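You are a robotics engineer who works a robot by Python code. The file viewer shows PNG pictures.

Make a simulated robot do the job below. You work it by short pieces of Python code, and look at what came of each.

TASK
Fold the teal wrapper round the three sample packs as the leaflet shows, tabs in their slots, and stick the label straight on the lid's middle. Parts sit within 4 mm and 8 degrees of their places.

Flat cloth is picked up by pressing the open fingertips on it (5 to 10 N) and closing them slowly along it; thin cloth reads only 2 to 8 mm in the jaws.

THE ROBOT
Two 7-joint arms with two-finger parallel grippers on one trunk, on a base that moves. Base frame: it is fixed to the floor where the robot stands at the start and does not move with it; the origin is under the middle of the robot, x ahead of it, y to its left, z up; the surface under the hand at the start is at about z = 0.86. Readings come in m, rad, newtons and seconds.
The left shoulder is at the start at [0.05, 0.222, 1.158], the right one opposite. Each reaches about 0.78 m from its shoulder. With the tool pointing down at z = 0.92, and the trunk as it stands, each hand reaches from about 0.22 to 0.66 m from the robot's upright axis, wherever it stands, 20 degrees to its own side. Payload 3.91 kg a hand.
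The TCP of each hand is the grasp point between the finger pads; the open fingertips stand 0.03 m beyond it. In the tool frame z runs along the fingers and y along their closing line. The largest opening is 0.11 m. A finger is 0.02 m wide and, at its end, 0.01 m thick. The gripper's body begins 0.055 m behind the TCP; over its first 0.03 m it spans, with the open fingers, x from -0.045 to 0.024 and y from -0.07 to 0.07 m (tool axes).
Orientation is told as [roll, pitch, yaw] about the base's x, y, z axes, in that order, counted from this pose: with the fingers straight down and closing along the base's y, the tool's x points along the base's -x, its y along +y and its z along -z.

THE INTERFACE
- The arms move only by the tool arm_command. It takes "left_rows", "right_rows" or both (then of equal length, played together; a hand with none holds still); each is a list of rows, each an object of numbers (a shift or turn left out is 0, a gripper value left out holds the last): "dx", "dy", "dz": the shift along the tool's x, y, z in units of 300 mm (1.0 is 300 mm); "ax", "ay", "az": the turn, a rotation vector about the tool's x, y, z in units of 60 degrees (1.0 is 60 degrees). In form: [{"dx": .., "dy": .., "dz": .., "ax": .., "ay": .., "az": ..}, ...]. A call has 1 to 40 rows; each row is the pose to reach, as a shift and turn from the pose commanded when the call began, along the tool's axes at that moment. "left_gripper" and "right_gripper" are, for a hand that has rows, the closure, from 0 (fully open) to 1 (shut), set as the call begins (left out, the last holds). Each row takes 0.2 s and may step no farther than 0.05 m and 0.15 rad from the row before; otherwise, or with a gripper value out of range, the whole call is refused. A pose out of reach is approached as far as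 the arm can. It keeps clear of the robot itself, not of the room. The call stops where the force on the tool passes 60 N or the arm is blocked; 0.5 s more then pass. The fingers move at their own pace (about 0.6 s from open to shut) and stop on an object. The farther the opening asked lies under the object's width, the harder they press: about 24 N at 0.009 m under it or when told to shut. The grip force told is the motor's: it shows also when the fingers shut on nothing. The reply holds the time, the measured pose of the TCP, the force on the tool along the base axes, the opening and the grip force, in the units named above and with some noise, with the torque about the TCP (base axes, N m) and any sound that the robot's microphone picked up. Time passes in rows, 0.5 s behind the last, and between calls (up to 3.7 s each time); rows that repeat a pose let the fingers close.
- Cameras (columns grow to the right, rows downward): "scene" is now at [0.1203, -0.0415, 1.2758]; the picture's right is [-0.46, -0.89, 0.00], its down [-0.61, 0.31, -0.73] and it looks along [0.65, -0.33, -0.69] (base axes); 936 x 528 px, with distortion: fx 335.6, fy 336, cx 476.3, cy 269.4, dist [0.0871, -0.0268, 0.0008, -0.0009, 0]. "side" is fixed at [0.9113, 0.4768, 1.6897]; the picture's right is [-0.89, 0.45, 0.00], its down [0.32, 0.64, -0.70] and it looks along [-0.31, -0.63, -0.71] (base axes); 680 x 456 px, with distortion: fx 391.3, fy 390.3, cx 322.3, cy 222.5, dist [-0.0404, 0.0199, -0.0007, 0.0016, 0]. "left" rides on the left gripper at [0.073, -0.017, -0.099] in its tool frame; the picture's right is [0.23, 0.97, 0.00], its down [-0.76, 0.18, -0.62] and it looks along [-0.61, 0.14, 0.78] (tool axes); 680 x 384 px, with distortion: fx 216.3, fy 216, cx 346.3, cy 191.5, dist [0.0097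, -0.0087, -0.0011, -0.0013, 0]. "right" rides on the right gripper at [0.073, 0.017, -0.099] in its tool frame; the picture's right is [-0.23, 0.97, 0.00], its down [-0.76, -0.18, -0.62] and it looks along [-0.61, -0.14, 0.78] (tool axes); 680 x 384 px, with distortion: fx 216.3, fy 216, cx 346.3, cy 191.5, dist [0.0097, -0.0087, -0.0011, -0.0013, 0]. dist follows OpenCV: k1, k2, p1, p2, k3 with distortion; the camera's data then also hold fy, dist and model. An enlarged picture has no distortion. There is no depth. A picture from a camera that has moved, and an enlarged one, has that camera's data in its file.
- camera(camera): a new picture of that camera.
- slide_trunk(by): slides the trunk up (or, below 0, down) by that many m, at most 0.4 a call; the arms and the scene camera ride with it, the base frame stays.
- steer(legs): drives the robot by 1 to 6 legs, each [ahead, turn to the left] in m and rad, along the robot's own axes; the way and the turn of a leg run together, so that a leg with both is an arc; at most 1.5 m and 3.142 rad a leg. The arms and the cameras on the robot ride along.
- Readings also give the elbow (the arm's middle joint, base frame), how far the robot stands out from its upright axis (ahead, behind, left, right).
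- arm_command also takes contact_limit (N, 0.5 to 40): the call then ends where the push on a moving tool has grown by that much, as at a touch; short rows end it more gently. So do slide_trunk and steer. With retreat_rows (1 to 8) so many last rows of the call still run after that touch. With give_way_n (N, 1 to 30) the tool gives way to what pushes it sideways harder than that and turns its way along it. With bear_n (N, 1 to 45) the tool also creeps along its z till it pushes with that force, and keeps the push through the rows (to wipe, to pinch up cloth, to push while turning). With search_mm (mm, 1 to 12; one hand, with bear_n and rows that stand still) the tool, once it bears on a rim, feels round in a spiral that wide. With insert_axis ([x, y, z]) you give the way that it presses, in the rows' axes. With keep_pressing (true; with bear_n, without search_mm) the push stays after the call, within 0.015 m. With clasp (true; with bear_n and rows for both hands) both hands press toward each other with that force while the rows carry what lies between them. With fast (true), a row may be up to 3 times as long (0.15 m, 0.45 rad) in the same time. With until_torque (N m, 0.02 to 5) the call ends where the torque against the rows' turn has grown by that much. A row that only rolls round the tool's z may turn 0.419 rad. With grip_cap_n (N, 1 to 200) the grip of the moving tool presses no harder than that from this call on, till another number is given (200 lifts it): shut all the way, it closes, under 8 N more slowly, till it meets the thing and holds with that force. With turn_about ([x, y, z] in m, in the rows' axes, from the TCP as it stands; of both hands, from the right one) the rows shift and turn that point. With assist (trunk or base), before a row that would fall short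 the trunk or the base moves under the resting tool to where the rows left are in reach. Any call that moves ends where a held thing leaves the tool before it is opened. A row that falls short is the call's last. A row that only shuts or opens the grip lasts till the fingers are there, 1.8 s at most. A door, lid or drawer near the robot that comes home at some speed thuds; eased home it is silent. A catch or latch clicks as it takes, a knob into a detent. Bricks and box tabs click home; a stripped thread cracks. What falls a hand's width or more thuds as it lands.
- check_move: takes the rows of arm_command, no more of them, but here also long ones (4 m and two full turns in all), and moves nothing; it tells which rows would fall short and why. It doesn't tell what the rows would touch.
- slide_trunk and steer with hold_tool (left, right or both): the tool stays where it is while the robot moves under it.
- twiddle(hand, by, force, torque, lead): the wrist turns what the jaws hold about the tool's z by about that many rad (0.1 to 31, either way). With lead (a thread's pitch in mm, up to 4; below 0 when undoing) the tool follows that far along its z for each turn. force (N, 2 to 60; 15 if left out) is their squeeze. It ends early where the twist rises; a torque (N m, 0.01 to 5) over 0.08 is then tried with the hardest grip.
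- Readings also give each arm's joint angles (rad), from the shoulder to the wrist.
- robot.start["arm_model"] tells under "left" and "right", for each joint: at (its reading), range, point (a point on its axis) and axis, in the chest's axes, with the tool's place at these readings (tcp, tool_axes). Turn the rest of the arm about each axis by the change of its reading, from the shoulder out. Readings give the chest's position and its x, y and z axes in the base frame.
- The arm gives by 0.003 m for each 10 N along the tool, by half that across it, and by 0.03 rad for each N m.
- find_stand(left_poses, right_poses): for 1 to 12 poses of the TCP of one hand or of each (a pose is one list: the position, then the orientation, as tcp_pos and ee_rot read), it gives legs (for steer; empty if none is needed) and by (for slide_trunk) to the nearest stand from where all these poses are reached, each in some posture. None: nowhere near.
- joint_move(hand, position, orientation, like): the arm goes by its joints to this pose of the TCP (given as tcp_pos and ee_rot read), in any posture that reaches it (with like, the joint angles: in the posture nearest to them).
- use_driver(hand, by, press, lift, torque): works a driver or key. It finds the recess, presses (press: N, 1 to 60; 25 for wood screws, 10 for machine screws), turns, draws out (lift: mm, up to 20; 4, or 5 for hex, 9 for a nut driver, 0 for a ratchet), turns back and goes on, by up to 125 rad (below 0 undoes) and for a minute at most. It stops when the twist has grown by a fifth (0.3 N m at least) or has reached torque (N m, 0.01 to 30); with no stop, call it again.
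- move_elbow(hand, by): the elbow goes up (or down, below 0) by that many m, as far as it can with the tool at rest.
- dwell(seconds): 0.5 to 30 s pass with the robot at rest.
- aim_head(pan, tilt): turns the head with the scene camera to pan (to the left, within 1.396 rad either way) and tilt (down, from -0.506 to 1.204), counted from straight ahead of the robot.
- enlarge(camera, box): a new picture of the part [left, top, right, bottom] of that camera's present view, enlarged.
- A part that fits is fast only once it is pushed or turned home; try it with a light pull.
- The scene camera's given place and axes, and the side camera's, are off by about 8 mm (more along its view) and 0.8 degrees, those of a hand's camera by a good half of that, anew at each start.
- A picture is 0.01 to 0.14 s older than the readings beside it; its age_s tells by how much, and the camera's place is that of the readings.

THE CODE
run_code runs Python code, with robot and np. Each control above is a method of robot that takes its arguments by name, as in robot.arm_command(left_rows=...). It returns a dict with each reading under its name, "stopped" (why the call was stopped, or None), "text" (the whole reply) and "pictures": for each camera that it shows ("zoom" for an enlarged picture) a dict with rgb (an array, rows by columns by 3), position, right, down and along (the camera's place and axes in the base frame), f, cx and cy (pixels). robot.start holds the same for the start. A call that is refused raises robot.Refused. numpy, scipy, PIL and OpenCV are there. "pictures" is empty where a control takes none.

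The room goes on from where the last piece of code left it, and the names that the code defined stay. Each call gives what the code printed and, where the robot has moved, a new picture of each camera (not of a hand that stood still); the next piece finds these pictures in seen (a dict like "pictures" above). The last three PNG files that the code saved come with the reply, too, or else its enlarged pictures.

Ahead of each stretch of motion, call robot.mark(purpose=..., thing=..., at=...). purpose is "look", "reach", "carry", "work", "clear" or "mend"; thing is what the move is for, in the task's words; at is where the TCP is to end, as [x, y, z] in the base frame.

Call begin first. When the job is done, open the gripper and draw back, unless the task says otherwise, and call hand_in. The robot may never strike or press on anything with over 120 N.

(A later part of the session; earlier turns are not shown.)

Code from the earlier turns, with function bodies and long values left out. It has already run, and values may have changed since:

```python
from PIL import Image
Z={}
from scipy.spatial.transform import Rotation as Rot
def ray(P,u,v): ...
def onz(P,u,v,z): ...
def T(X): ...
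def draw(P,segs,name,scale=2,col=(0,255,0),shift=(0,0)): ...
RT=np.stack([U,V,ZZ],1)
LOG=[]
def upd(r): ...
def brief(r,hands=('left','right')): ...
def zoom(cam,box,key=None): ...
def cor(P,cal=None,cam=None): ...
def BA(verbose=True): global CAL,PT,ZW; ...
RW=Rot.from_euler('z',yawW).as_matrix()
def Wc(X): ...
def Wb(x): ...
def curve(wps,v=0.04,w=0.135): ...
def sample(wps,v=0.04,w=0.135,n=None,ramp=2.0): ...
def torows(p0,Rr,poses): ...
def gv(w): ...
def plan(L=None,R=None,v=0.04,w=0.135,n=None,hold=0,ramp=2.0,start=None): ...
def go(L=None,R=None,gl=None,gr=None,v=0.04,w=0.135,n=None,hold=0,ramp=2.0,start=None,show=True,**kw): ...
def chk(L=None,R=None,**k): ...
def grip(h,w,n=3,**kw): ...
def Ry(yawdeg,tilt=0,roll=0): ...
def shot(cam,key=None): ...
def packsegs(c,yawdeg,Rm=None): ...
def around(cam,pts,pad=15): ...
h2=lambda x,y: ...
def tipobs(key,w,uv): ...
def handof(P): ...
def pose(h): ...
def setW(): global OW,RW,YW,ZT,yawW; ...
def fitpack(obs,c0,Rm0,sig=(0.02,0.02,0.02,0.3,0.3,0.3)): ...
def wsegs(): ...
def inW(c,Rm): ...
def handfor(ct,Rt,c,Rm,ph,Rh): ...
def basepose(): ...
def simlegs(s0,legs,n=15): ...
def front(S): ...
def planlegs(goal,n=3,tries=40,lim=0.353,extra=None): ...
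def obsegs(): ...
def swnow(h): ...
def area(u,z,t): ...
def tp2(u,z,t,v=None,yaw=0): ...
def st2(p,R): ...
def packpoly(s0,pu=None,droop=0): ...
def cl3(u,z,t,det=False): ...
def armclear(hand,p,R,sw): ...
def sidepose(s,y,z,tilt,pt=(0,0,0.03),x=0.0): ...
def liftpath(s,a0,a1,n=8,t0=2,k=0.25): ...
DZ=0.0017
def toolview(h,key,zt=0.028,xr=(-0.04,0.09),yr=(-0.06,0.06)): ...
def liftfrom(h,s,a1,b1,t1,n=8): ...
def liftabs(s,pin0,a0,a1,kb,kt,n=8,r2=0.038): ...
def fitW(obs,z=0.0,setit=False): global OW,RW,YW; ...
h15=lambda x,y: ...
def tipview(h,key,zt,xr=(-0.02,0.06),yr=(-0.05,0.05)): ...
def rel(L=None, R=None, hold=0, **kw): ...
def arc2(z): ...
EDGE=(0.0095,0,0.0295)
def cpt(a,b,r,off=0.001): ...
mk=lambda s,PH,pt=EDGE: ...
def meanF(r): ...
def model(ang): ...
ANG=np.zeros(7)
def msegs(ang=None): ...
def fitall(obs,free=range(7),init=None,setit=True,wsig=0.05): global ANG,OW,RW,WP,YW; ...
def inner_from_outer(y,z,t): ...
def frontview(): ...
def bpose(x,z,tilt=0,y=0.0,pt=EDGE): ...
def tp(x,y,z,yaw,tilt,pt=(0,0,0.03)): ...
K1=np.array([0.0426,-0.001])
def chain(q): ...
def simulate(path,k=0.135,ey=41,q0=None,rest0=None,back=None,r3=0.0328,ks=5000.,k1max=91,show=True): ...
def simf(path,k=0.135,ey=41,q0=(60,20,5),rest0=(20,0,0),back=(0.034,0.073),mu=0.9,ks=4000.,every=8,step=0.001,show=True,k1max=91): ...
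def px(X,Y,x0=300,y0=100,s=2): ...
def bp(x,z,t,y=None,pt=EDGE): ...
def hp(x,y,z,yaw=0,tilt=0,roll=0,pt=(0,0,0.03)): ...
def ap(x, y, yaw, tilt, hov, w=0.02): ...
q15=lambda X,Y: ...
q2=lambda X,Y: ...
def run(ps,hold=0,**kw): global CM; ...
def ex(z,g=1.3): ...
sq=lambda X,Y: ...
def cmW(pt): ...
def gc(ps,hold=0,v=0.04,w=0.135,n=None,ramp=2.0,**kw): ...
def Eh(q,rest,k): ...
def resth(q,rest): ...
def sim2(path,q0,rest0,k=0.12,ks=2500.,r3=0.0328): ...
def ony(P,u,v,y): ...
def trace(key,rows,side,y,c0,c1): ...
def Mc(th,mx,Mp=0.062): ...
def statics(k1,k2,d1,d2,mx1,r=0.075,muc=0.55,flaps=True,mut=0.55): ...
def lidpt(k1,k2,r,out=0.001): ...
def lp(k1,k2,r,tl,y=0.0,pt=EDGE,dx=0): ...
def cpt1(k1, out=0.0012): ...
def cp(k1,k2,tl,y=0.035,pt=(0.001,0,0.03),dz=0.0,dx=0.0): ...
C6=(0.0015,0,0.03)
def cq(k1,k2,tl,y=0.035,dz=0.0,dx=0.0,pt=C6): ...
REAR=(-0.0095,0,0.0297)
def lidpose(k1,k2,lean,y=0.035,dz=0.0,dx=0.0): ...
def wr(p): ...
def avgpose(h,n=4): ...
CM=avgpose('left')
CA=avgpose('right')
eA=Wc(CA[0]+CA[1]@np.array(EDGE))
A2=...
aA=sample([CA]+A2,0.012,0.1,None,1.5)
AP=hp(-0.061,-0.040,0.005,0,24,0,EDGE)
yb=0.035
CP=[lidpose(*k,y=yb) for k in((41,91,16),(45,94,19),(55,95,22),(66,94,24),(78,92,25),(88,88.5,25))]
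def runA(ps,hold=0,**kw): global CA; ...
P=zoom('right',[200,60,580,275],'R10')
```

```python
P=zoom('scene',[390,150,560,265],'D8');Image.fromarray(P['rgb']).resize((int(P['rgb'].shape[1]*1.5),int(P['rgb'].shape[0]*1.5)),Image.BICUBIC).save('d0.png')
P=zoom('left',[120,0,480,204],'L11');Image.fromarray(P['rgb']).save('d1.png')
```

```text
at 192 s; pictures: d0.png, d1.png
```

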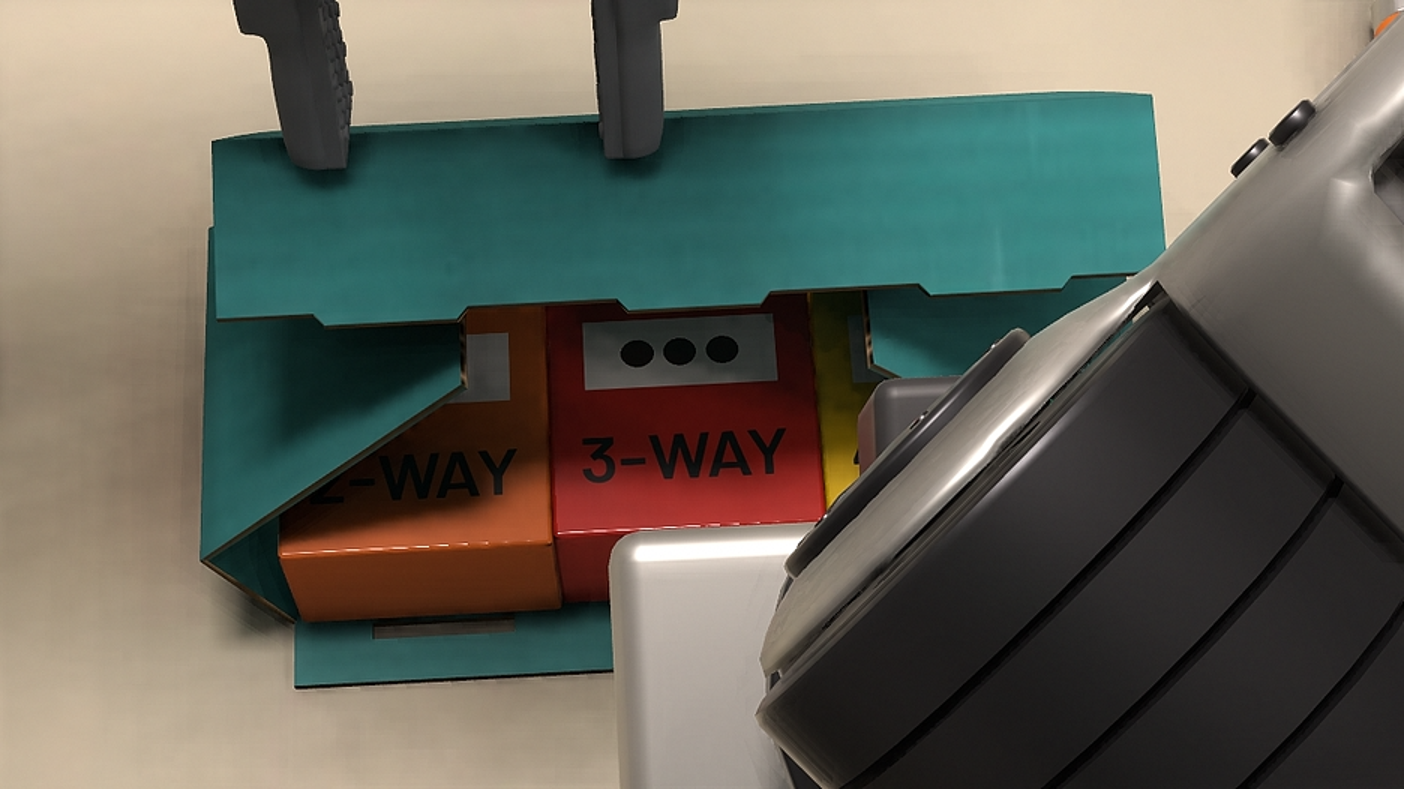

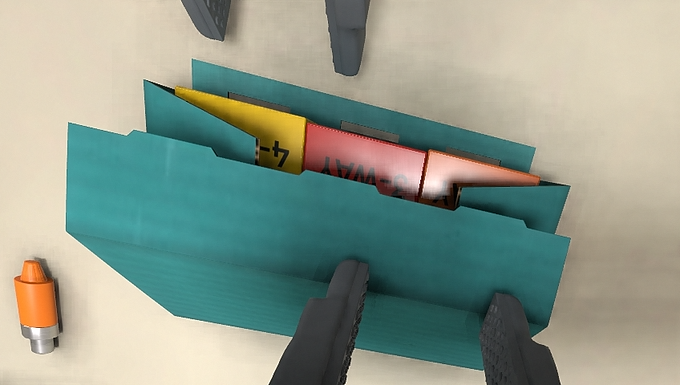

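```python
fitall({'D8':{'frontL':q15(294,685),'cLfo':q15(200,559),'tLfo':q15(461,385),'tRfo':q15(874,366),'k2Lo':q15(212,141),'k3Lo':q15(217,318),'k2Ro':q15(1152,95)},
        'S10':{'k1Lo':sq(191,378),'k2Lo':sq(330,257),'k3Lo':sq(410,275),'k1Ro':sq(209,131)}},free=range(7),init={0:70,1:78,2:75,3:70,4:48,5:83,6:63})
ph,Rh=handof(Z['L11']);Pc=cor(Z['L11']);o,d1=ray(Pc,66,231);X=ony(Pc,66,231,-0.0866);print('corner by hand cam',X*1e3,'in tool',Rh.T@(Wb(X)-ph)*1e3)
print('B',cmW(C6)*1e3,'corner',chain(np.radians(ANG[4:]))[2]*1e3)
```

```text
shift [ -9.8 -13.7] yaw 2.82 ang [66.8 77.1 82.2 65.  47.3 82.  64.8] res [0.3, 0.0, -0.1, 0.8, 0.2, -0.4, 0.0, 0.0, -0.7, 0.4, -0.6, -0.6, 1.3, -0.0, -1.0, 0.7, 0.2, -0.3, 0.2, 0.8, -0.1, -0.8]
corner by hand cam [ 13.6205 -86.6     90.2183] in tool [  -3.9852 -124.4157   31.8654]
B [10.1725 37.8841 93.2363] corner [12.5301 91.2212]
at 192 s; pictures: none, as the robot has not moved
```

```python
C7=(-0.0012,0,0.03);yb=0.038
def lidpose(k1,k2,lean,y=yb,dz=0.0,dx=0.0,r=0.0772):
    if 180-k1-k2>lean: return cq(k1,k2,-lean,y,dz=0.0010+dz,dx=dx,pt=C7)
    x,z=lidpt(k1,k2,r);return hp(x+dx,y,z-0.001+dz,0,-lean,0,REAR)
CP=[lidpose(*k) for k in((42,90,15),(45,94,17),(54,95,19),(65,94,20))]
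a=sample([CM]+CP,0.006,0.1,None,1.5);t=robot.check_move(left_rows=torows(*CM,a))['text'];print(len(a),t)
if t.startswith('every'):
    robot.mark(purpose='work',thing='lid of the wrapper',at=[float(x) for x in lidpose(90,90,20)[0]])
    r=run(a,hold=2)
    P=zoom('side',[310,140,390,200],'S10');Image.fromarray(P['rgb']).save('d1.png')
    P=zoom('scene',[390,150,560,265],'D8');Image.fromarray(P['rgb']).resize((int(P['rgb'].shape[1]*1.5),int(P['rgb'].shape[0]*1.5)),Image.BICUBIC).save('d0.png')
    P=zoom('left',[120,0,480,204],'L11');Image.fromarray(P['rgb']).save('d2.png')
```

```text
10 every row is in reach
t 194.2 stopped: None
left T [ 0.4865 -0.1623  0.9527] rot [-0.008, 0.348, -0.528] F [1.4, -1.4, 3.4] M [0.01, 0.0, 0.01] w 0.0452 gf 0.0 elb [0.5134 0.1084 1.2127]
  > left joints allow a turn about the tool's z of: [1.222, -5.236]
  > stops so far: 1
{'left': array([ 2.64, -0.18,  3.  ]), 'right': array([-1.17,  0.58,  0.24])}
L,R finger [array([-32.6,  62. ,  67.1]), array([-32.6,  11. ,  67.4])] cmd-meas [ 0.3  1.3 -0.4]
at 194 s; pictures: scene, left, side, d1.png, d0.png, d2.png
```

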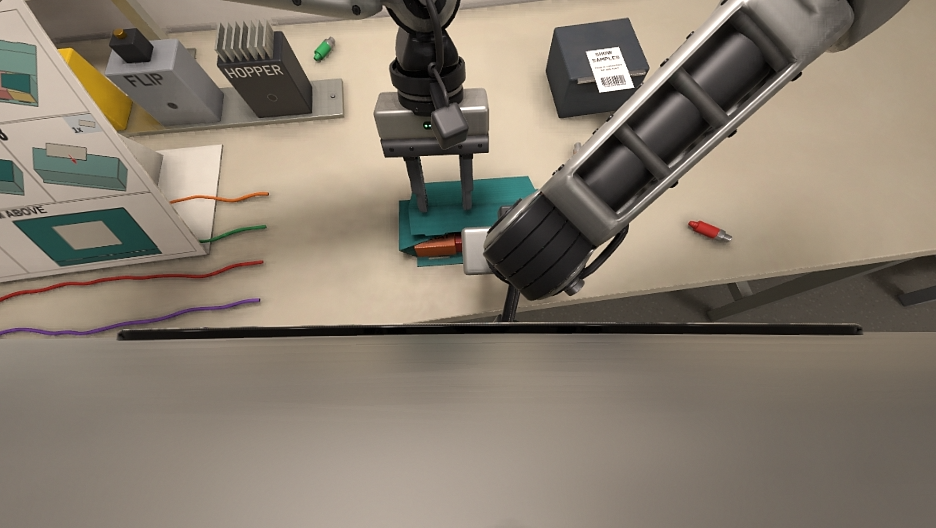

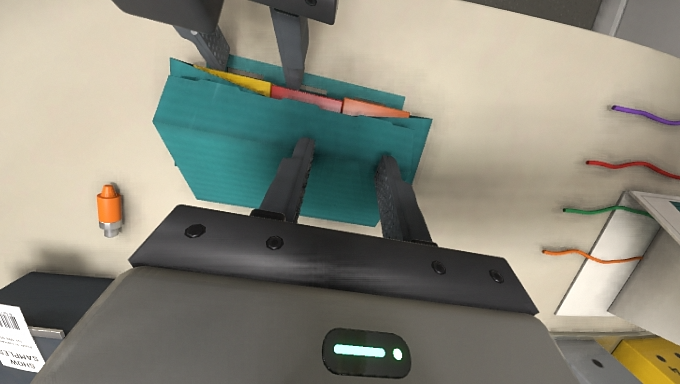

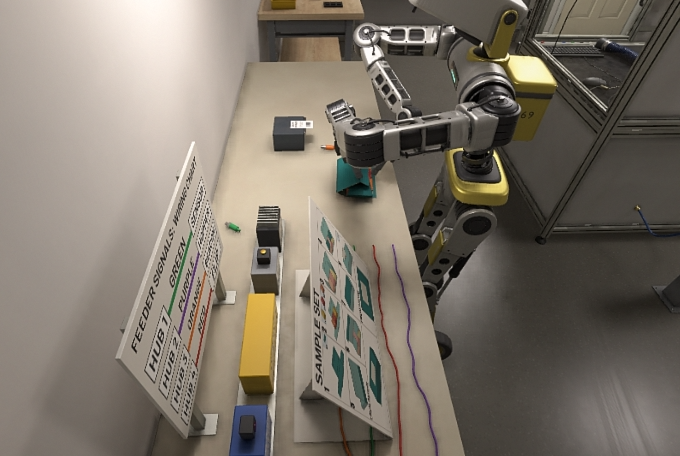

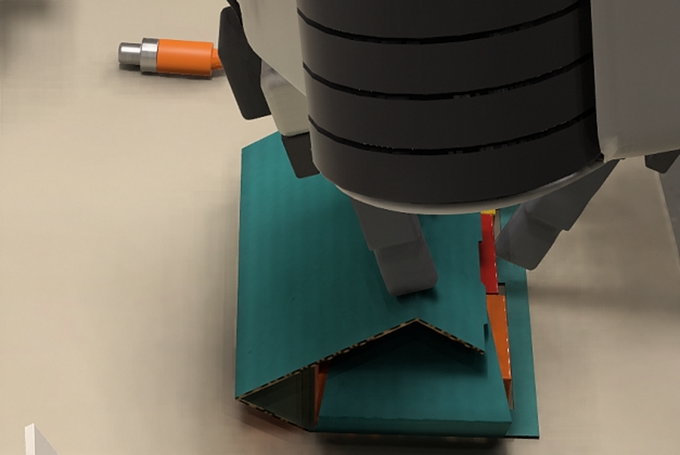

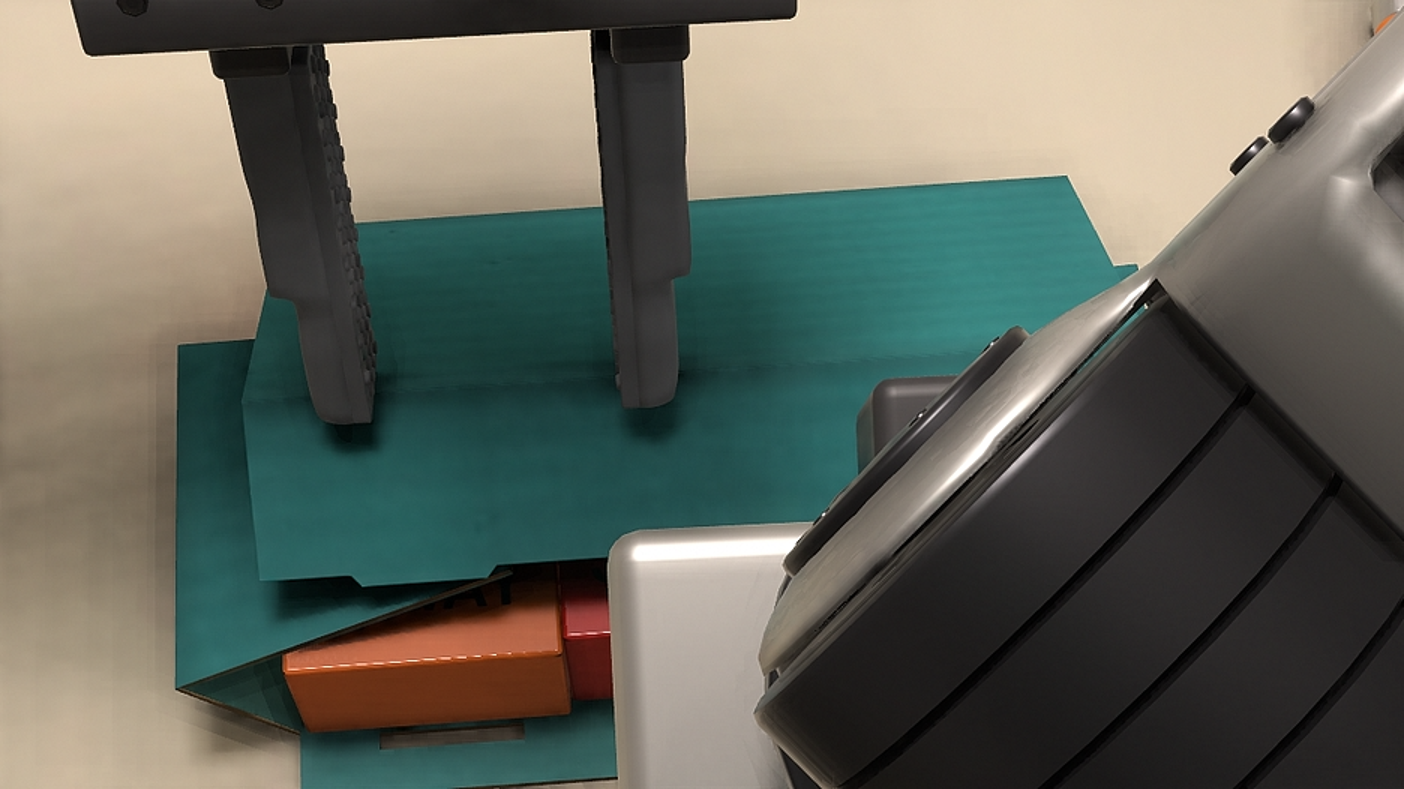

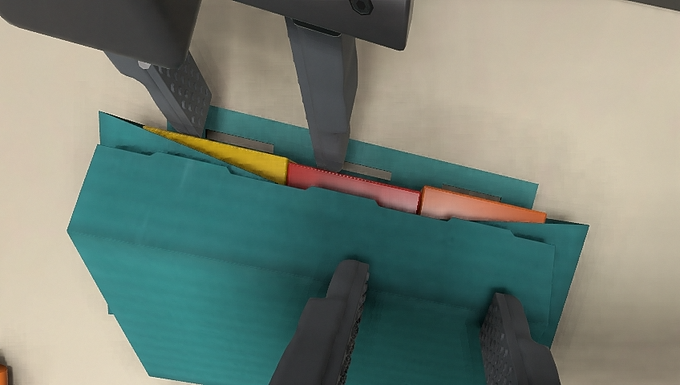

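```python
P=zoom('scene',[385,165,555,280],'D9');Image.fromarray(P['rgb']).resize((int(P['rgb'].shape[1]*1.5),int(P['rgb'].shape[0]*1.5)),Image.BICUBIC).save('d0.png')
fitall({'D8':{'cLfo':q15(176,689),'cLbo':q15(178,346),'k2Lo':q15(242,401),'k3Lo':q15(259,580),'k1Ro':q15(1066,177),'cRbo':q15(1137,265)},
        'S10':{'k1Lo':sq(235,398),'k2Lo':sq(418,317),'k3Lo':sq(485,351),'k1Ro':sq(242,149),'frontL':sq(538,436)},
        'L11':{'frontL':(539,184),'cRfo':(99,111),'cLfo':(589,225)}},free=[0,2,4,5,6],init={0:55,1:108,2:72,3:92,4:33,5:115,6:65})
print(chain(np.radians(ANG[4:]))*1e3,'B',cmW(C7)*1e3)
pr,Rr_=pose('right');print('A far edge',[(Wc(pr+Rr_@np.array([-0.0095,s*.0275,.0295]))*1e3).round(1) for s in(1,-1)])
P=zoom('right',[200,60,580,275],'R10');Image.fromarray(P['rgb']).resize((1360,770),Image.BICUBIC).save('d1.png')
```

```text
shift [-33.8 -15.5] yaw 3.99 ang [ 54.2 108.   78.3  92.   28.4 119.1  63.3] res [0.3, -0.7, 0.7, -0.8, 0.3, 0.6, 0.8, -1.0, 1.5, -2.3, -0.1, -0.7, -0.6, 0.6, 0.2, -0.2, 0.4, 0.0, -0.5, 0.0, 2.8, 0.4, 1.8, 0.1, 0.1, -1.2, 3.6, 0.1]
[[ 42.6     -1.    ]
 [ 73.7309  15.8531]
 [  1.5727  61.7164]
 [-26.5754  44.8781]] B [ 2.5877 38.6475 62.7238]
A far edge [array([-37.9, -10. ,  24.4]), array([-39.2, -65. ,  24.4])]
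at 194 s; pictures: d0.png, d1.png
```

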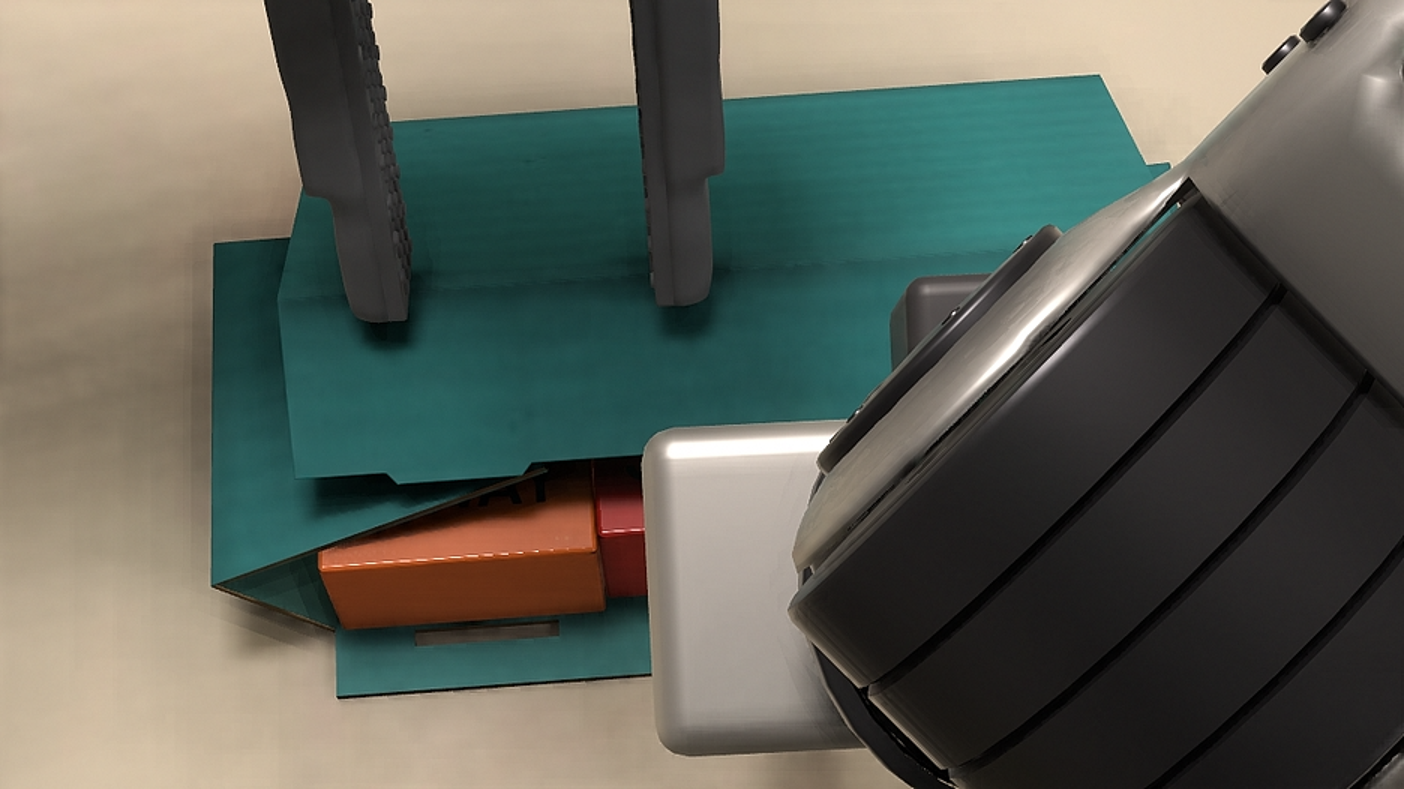

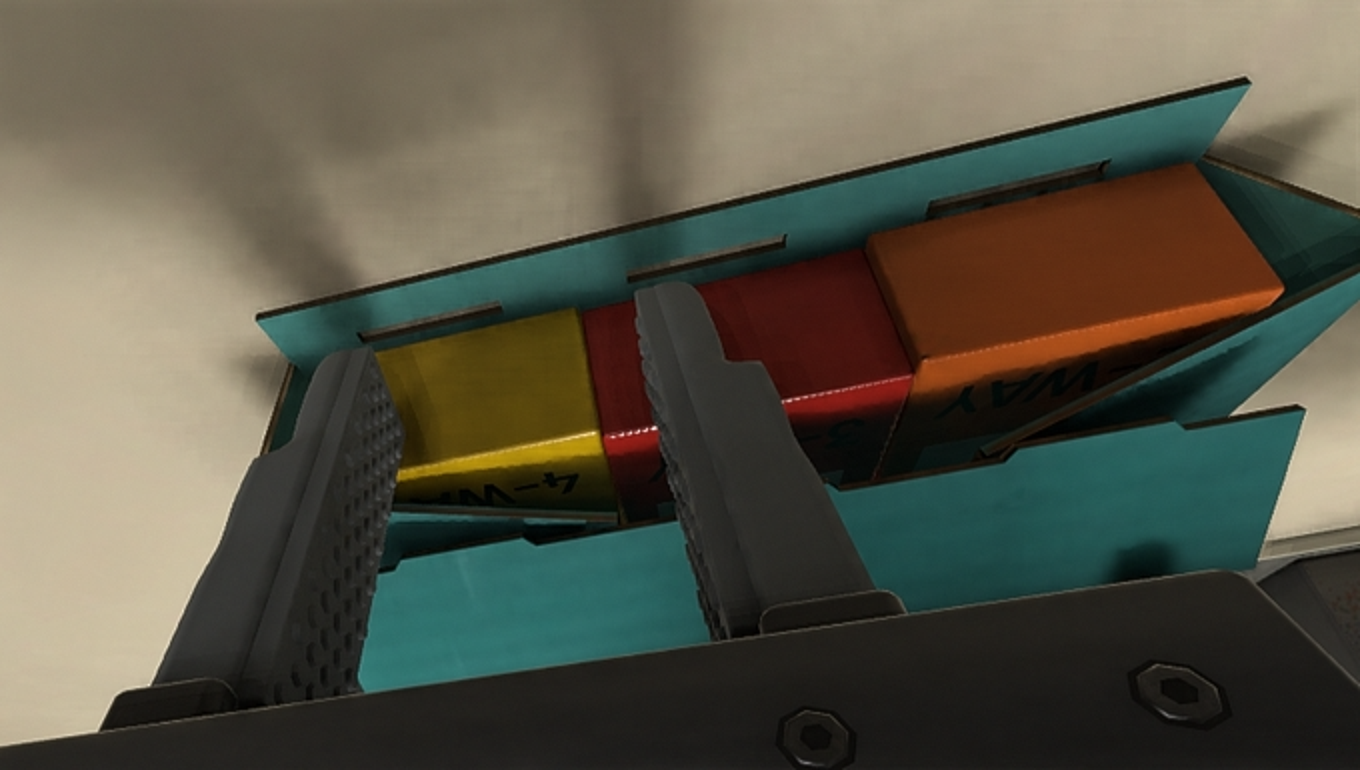

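```python
def stat2(k1,k2,muc=0.85,up=1.7,r=0.0772):
    a,L_=np.radians([k1,k1+k2]);H=K1+0.0354*np.array([np.cos(a),np.sin(a)]);t=np.array([np.cos(L_),np.sin(L_)]);n=np.array([-t[1],t[0]]);cr=lambda p,f:p[0]*f[1]-p[1]*f[0]
    M1=0.062*(k1-42)/44+0.005;M2=0.062*(k2-60)/59-0.005;s=(0.028-H[0]-0.001*n[0])/t[0];c=H+s*t+0.001*n
    f=n+muc*t;Ff=-f*up/(-f[1]);m2=M2-cr(c-H,Ff);m1=M1-cr(c-K1,Ff);p=H+r*t
    F=np.linalg.solve(np.array([[-(p-H)[1],(p-H)[0]],[-(p-K1)[1],(p-K1)[0]]]),[m2,m1]);P=chain(np.radians([k1,k2,63]))
    return f"k {k1},{k2} flap z {c[1]*1e3:.0f} F {F.round(1)} ratio {(F@t)/(F@n):.2f} corner {(P[2]*1e3).round()} tip {(P[3]*1e3).round()}"
for k in((28,119),(35,114),(45,109),(55,105),(65,100),(75,95),(85,90)): print(stat2(*k))
```

```text
k 28,119 flap z 44 F [-3.1 -2.6] ratio 0.30 corner [ 2. 62.] tip [-26.  46.]
k 35,114 flap z 44 F [-2.8 -2.1] ratio 0.41 corner [-2. 63.] tip [-30.  46.]
k 45,109 flap z 42 F [-2.3 -1.6] ratio 0.56 corner [-9. 62.] tip [-35.  42.]
k 55,105 flap z 40 F [-2.  -1.2] ratio 0.82 corner [-17.  57.] tip [-41.  35.]
k 65,100 flap z 38 F [-2.1 -0.8] ratio 1.32 corner [-25.  53.] tip [-47.  29.]
k 75,95 flap z 36 F [-2.3 -0.6] ratio 2.16 corner [-32.  48.] tip [-52.  22.]
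k 85,90 flap z 35 F [-2.7 -0.5] ratio 3.58 corner [-39.  42.] tip [-57.  14.]
at 194 s; pictures: none, as the robot has not moved
```

```python
WC=0.060;LAM=30
def clamp(k1,k2,ov=8.0,y=-0.05,lift=0.0,back=0.0,dz=DZ):
    a,L_=np.radians([k1,k1+k2]);H=K1+0.0354*np.array([np.cos(a),np.sin(a)]);t=np.array([np.cos(L_),np.sin(L_)]);no=np.array([t[1],-t[0]])
    rho=180-k1-k2+ov;rr=np.radians(rho);c=np.array([np.cos(rr),-np.sin(rr)]);u=np.array([np.sin(rr),np.cos(rr)])
    d=WC*np.tan(np.radians(ov))-0.001;gap=0.001+max(0,d*np.tan(np.radians(k1+rho-90)))
    r_=(gap-WC-0.001*(no@c))/(t@c);F=H+r_*t+0.001*no+lift*u+back*c
    return hp(F[0],y,F[1]+dz,-90,-LAM,-rho,(-0.0095,-WC/2,0.0295))
g0=clamp(28,119,7,lift=0.014,back=0.005)
print('front,rear',[(Wc(g0[0]+g0[1]@np.array([-.0095,s,.0295]))*1e3).round(1) for s in(-WC/2,WC/2,WC/2+.009)],'wrist',wr(g0))
AW=[hp(-0.060,-0.062,0.040,-8,18),hp(-0.045,-0.112,0.080,-40,-2,-4),hp(0.015,-0.108,0.082,-74,-22,-22),clamp(28,119,7,y=-0.062,lift=0.035,back=0.005),g0]
aA=sample([CA]+AW,0.03,0.135,None,2.0);print(len(aA),robot.check_move(right_rows=torows(*CA,aA+[clamp(28,119,7)]))['text'])
def boxpts(p,R,lo,hi): return np.array([p+R@np.array([x,y,z]) for x in np.linspace(lo[0],hi[0],3) for y in np.linspace(lo[1],hi[1],3) for z in np.linspace(lo[2],hi[2],3)])
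def handpts(p,R): return np.vstack([boxpts(p,R,(-.024,-.062,-.103),(.024,.062,-.055)),boxpts(p,R,(-.045,-.019,-.103),(0,.019,-.055)),boxpts(p,R,(.06,-.02,-.125),(.095,.04,-.09)),boxpts(p,R,(-.04,-.04,-.23),(.04,.04,-.1)),boxpts(p,R,(-.01,-.045,-.055),(.01,.045,.03))])
def dispd(X):
    q=X@RT;d=[]
    for lo,hi in(((0.65,-0.50,0.858),(0.78,-0.36,0.934)),((0.622,-0.455,0.925),(0.66,-0.40,0.936))): d.append(np.linalg.norm(np.maximum(0,np.maximum(np.array(lo)-q,q-np.array(hi))),axis=1).min())
    return round(min(d),3)
print([dispd(handpts(*p)) for p in aA[-8:]+[clamp(28,119,7)]]);print({k:T(v).round(3) for k,v in PT.items()})
```

```text
front,rear [array([ 37.5, -50. ,  58. ]), array([ 83.4, -50. ,  19.4]), array([ 90.3, -50. ,  13.6])] wrist [ 186. -152.  188.]
19 every row is in reach
[np.float64(0.11), np.float64(0.094), np.float64(0.081), np.float64(0.06), np.float64(0.039), np.float64(0.024), np.float64(0.02), np.float64(0.023), np.float64(0.03)]
{'Oa': array([0.835, 0.424, 0.888]), 'Ob': array([0.833, 0.369, 0.888]), 'Ob0': array([0.833, 0.37 , 0.86 ]), 'Ra': array([ 0.823, -0.061,  0.889]), 'Ra0': array([ 0.828, -0.062,  0.857]), 'Rb': array([ 0.792, -0.107,  0.89 ]), 'Rb0': array([ 0.797, -0.107,  0.858]), 'Rd': array([ 0.86 , -0.151,  0.889]), 'Ya': array([ 0.58 , -0.481,  0.888]), 'Yb': array([ 0.54 , -0.443,  0.888]), 'Yb0': array([ 0.541, -0.444,  0.859]), 'Yc': array([ 0.526, -0.538,  0.888]), 'Yd': array([ 0.486, -0.501,  0.888]), 'Yd0': array([ 0.485, -0.5  ,  0.86 ]), 'chBR': array([0.843, 0.198, 0.986]), 'fBL': array([0.843, 0.335, 0.998]), 'fBR': array([0.843, 0.213, 0.998]), 'fTL': array([0.843, 0.334, 1.038]), 'fTR': array([0.842, 0.214, 1.039]), 'flapLb': array([ 0.564, -0.005,  0.86 ]), 'flapLf': array([0.508, 0.002, 0.86 ]), 'flapRb': array([ 0.51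 , -0.379,  0.86 ]), 'flapRf': array([ 0.455, -0.371,  0.86 ]), 'frontL': array([ 0.468, -0.096,  0.86 ]), 'frontR': array([ 0.444, -0.266,  0.86 ]), 'ftFR': array([0.828, 0.236, 0.86 ]), 'lBL': array([ 0.624, -0.402,  0.933]), 'lBR': array([ 0.624, -0.452,  0.933]), 'lTL': array([ 0.704, -0.403,  0.935]), 'lTR': array([ 0.703, -0.452,  0.935]), 'leafTR': array([0.634, 0.172, 1.121]), 'lidL': array([ 0.715, -0.131,  0.86 ]), 'lidR': array([ 0.691, -0.302,  0.86 ]), 'notchL': array([ 0.562, -0.109,  0.86 ]), 'notchR': array([ 0.537, -0.28 ,  0.86 ]), 'ybBR': array([0.775, 0.313, 0.958]), 'ybFR': array([0.717, 0.312, 0.955])}
at 194 s; pictures: scene, side
```

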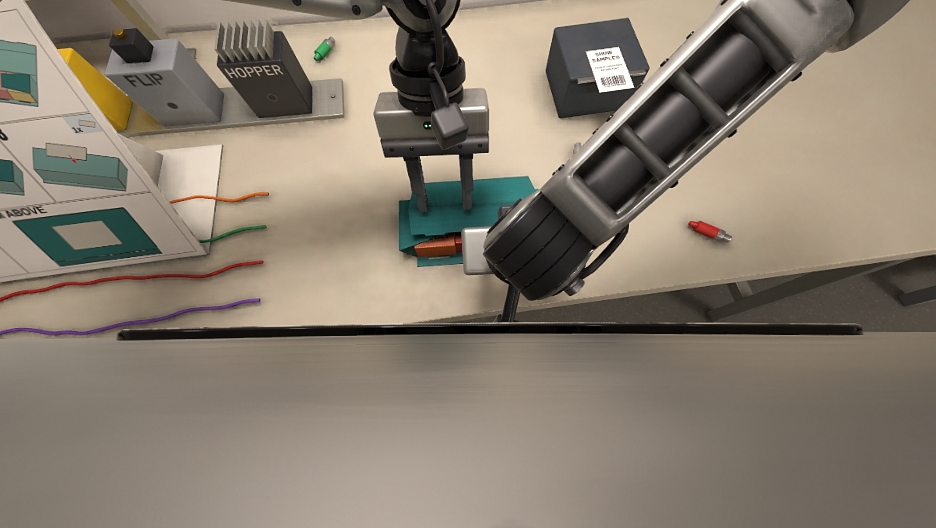

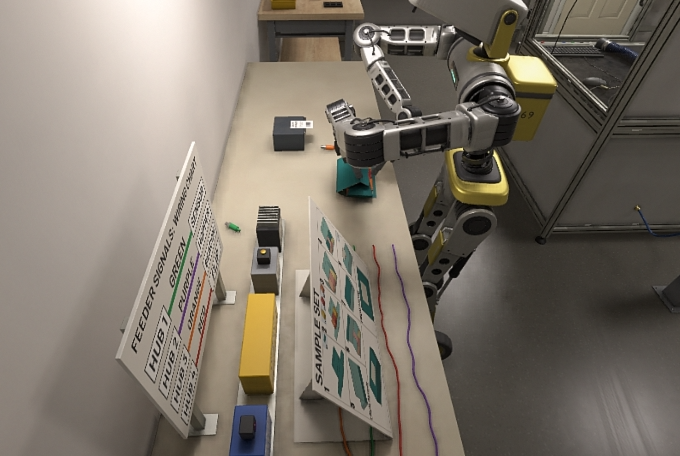

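```python
P=zoom('scene',[530,0,680,130],'DP');Image.fromarray(P['rgb']).resize((int(P['rgb'].shape[1]*1.5),int(P['rgb'].shape[0]*1.5)),Image.BICUBIC).save('d0.png')
LAM=23
g0=clamp(28,119,7,y=-0.047,lift=0.012,back=0.004)
AW=[hp(-0.060,-0.062,0.040,-8,18),hp(-0.045,-0.108,0.078,-40,0,-4),hp(0.012,-0.100,0.080,-74,-17,-22),clamp(28,119,7,y=-0.056,lift=0.030,back=0.001),g0]
aA=sample([CA]+AW,0.03,0.135,None,2.0);print(len(aA),robot.check_move(right_rows=torows(*CA,aA+[clamp(28,119,7,y=-0.047)]))['text'])
print([dispd(handpts(*p)) for p in aA[-8:]+[clamp(28,119,7,y=-0.047)]]);print([(Wc(p+R@np.array([-0.0095,-.0275,.0295]))*1e3).round().tolist() for p,R in aA[:5]])
```

```text
19 every row is in reach
[np.float64(0.122), np.float64(0.107), np.float64(0.092), np.float64(0.072), np.float64(0.054), np.float64(0.042), np.float64(0.038), np.float64(0.039), np.float64(0.04)]
[[-42.0, -71.0, 26.0], [-53.0, -85.0, 39.0], [-55.0, -98.0, 51.0], [-54.0, -108.0, 61.0], [-54.0, -118.0, 69.0]]
at 194 s; pictures: scene, side, d0.png
```

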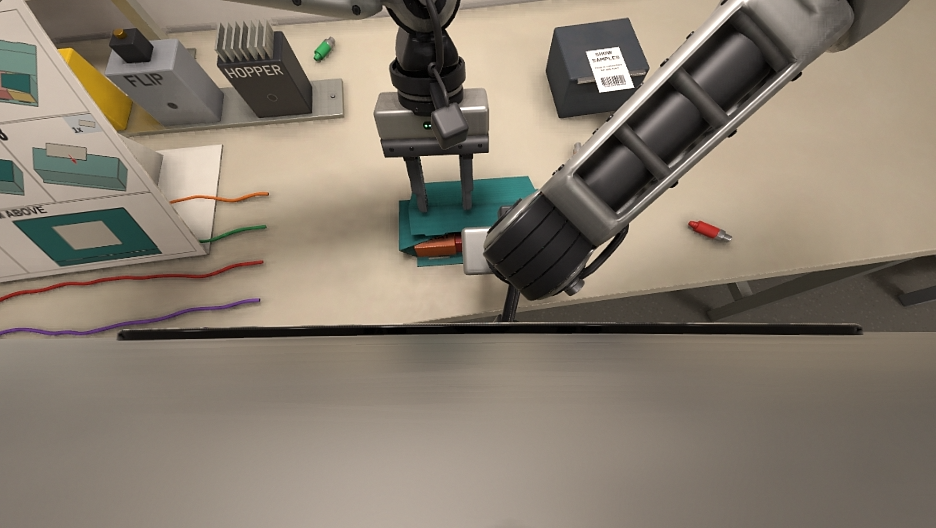

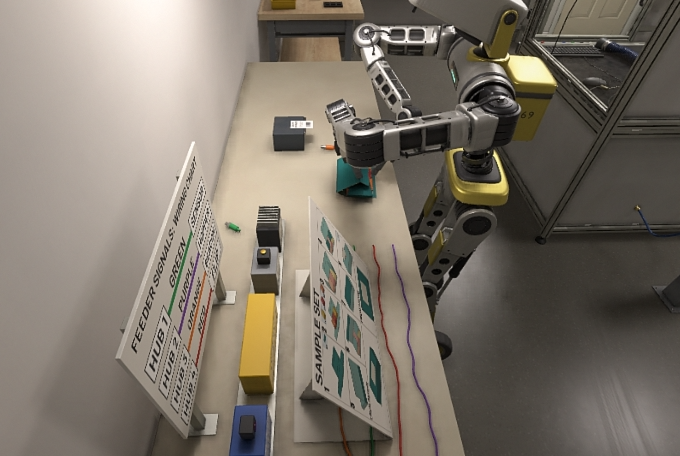

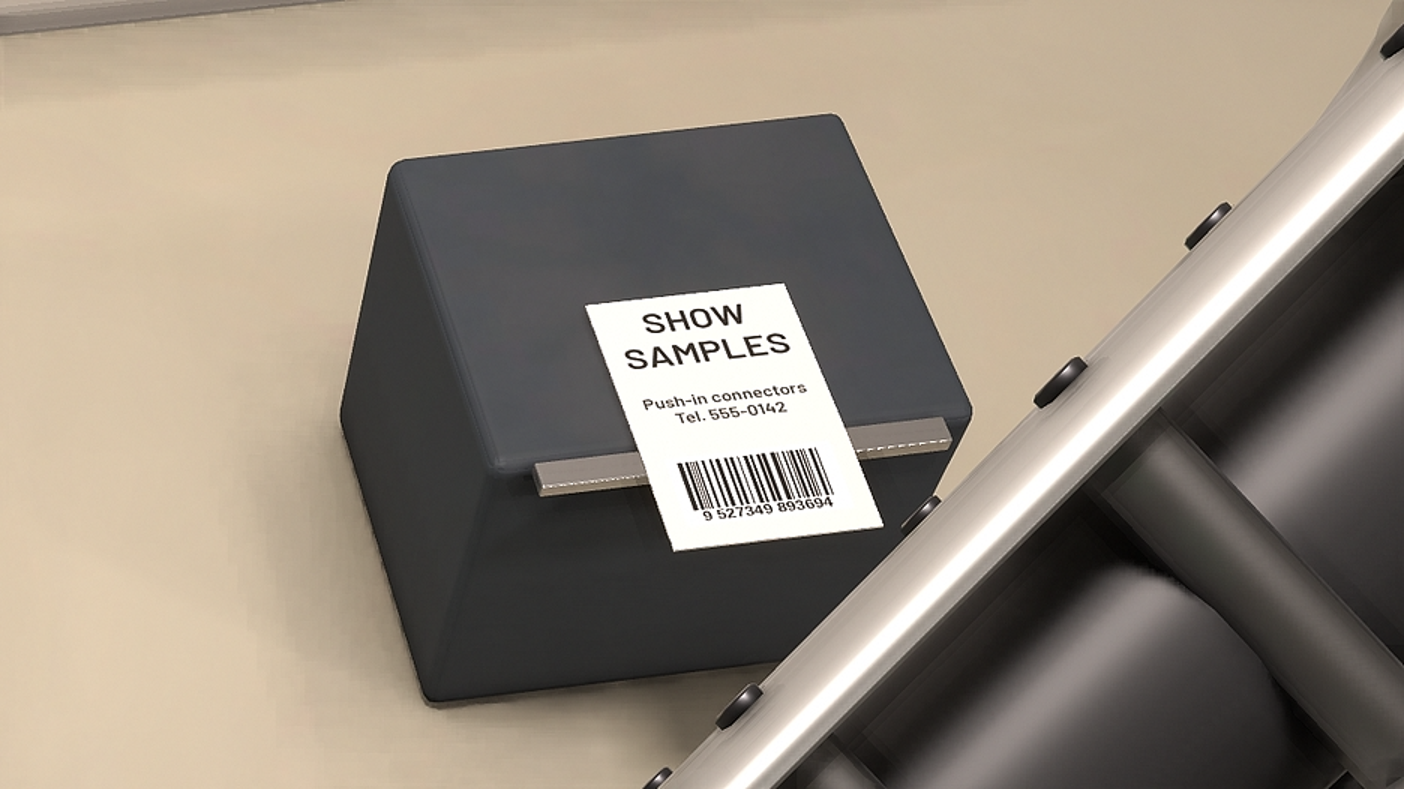

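```python
Pc=cor(Z['DP']);print([T(onz(Pc,*q15(*p),0.932)).round(3) for p in((393,160),(838,114),(972,412),(495,468))])
robot.mark(purpose='mend',thing='back wall and lid of the wrapper',at=[float(x) for x in clamp(28,119,7,y=-0.047)[0]])
r=runA(aA[:2]);r=runA(aA[2:],right_gripper=gv(WC))
P=zoom('side',[315,140,395,200],'S10');Image.fromarray(P['rgb']).save('d1.png')
P=zoom('scene',[385,165,555,280],'D9');Image.fromarray(P['rgb']).resize((int(P['rgb'].shape[1]*1.5),int(P['rgb'].shape[0]*1.5)),Image.BICUBIC).save('d0.png')
P=zoom('right',[150,0,550,226],'R10');Image.fromarray(P['rgb']).resize((1360,770),Image.BICUBIC).save('d2.png')
```

```text
[array([ 0.765, -0.369,  0.932]), array([ 0.764, -0.486,  0.932]), array([ 0.657, -0.485,  0.932]), array([ 0.656, -0.368,  0.932])]
t 195.0 stopped: None
right T [ 0.4007 -0.2495  0.9246] rot [0.004, -0.345, -0.616] F [1.1, -0.3, 0.5] M [0.01, 0.02, -0.01] w 0.0457 gf 0.0 elb [ 0.4432 -0.4739  1.2333]
  > right joints allow a turn about the tool's z of: [4.712, -2.793]
  > stops so far: 1
{}
A edge [-67.6 -56.1  34.8] cmd-meas [-0.3 -0.1 -2.4]
t 198.7 stopped: None
right T [ 0.5478 -0.2551  0.9229] rot [-0.74, 0.299, -2.344] F [0.2, 0.3, 0.1] M [0.01, 0.01, 0.02] w 0.0595 gf 0.1 elb [ 0.4275 -0.4793  1.1616]
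  > right joints allow a turn about the tool's z of: [4.189, -2.094]
  > stops so far: 1
{}
A edge [ 63.3 -28.8  45. ] cmd-meas [-0.1 -0.7 -1.5]
at 199 s; pictures: scene, right, side, d1.png, d0.png, d2.png
```

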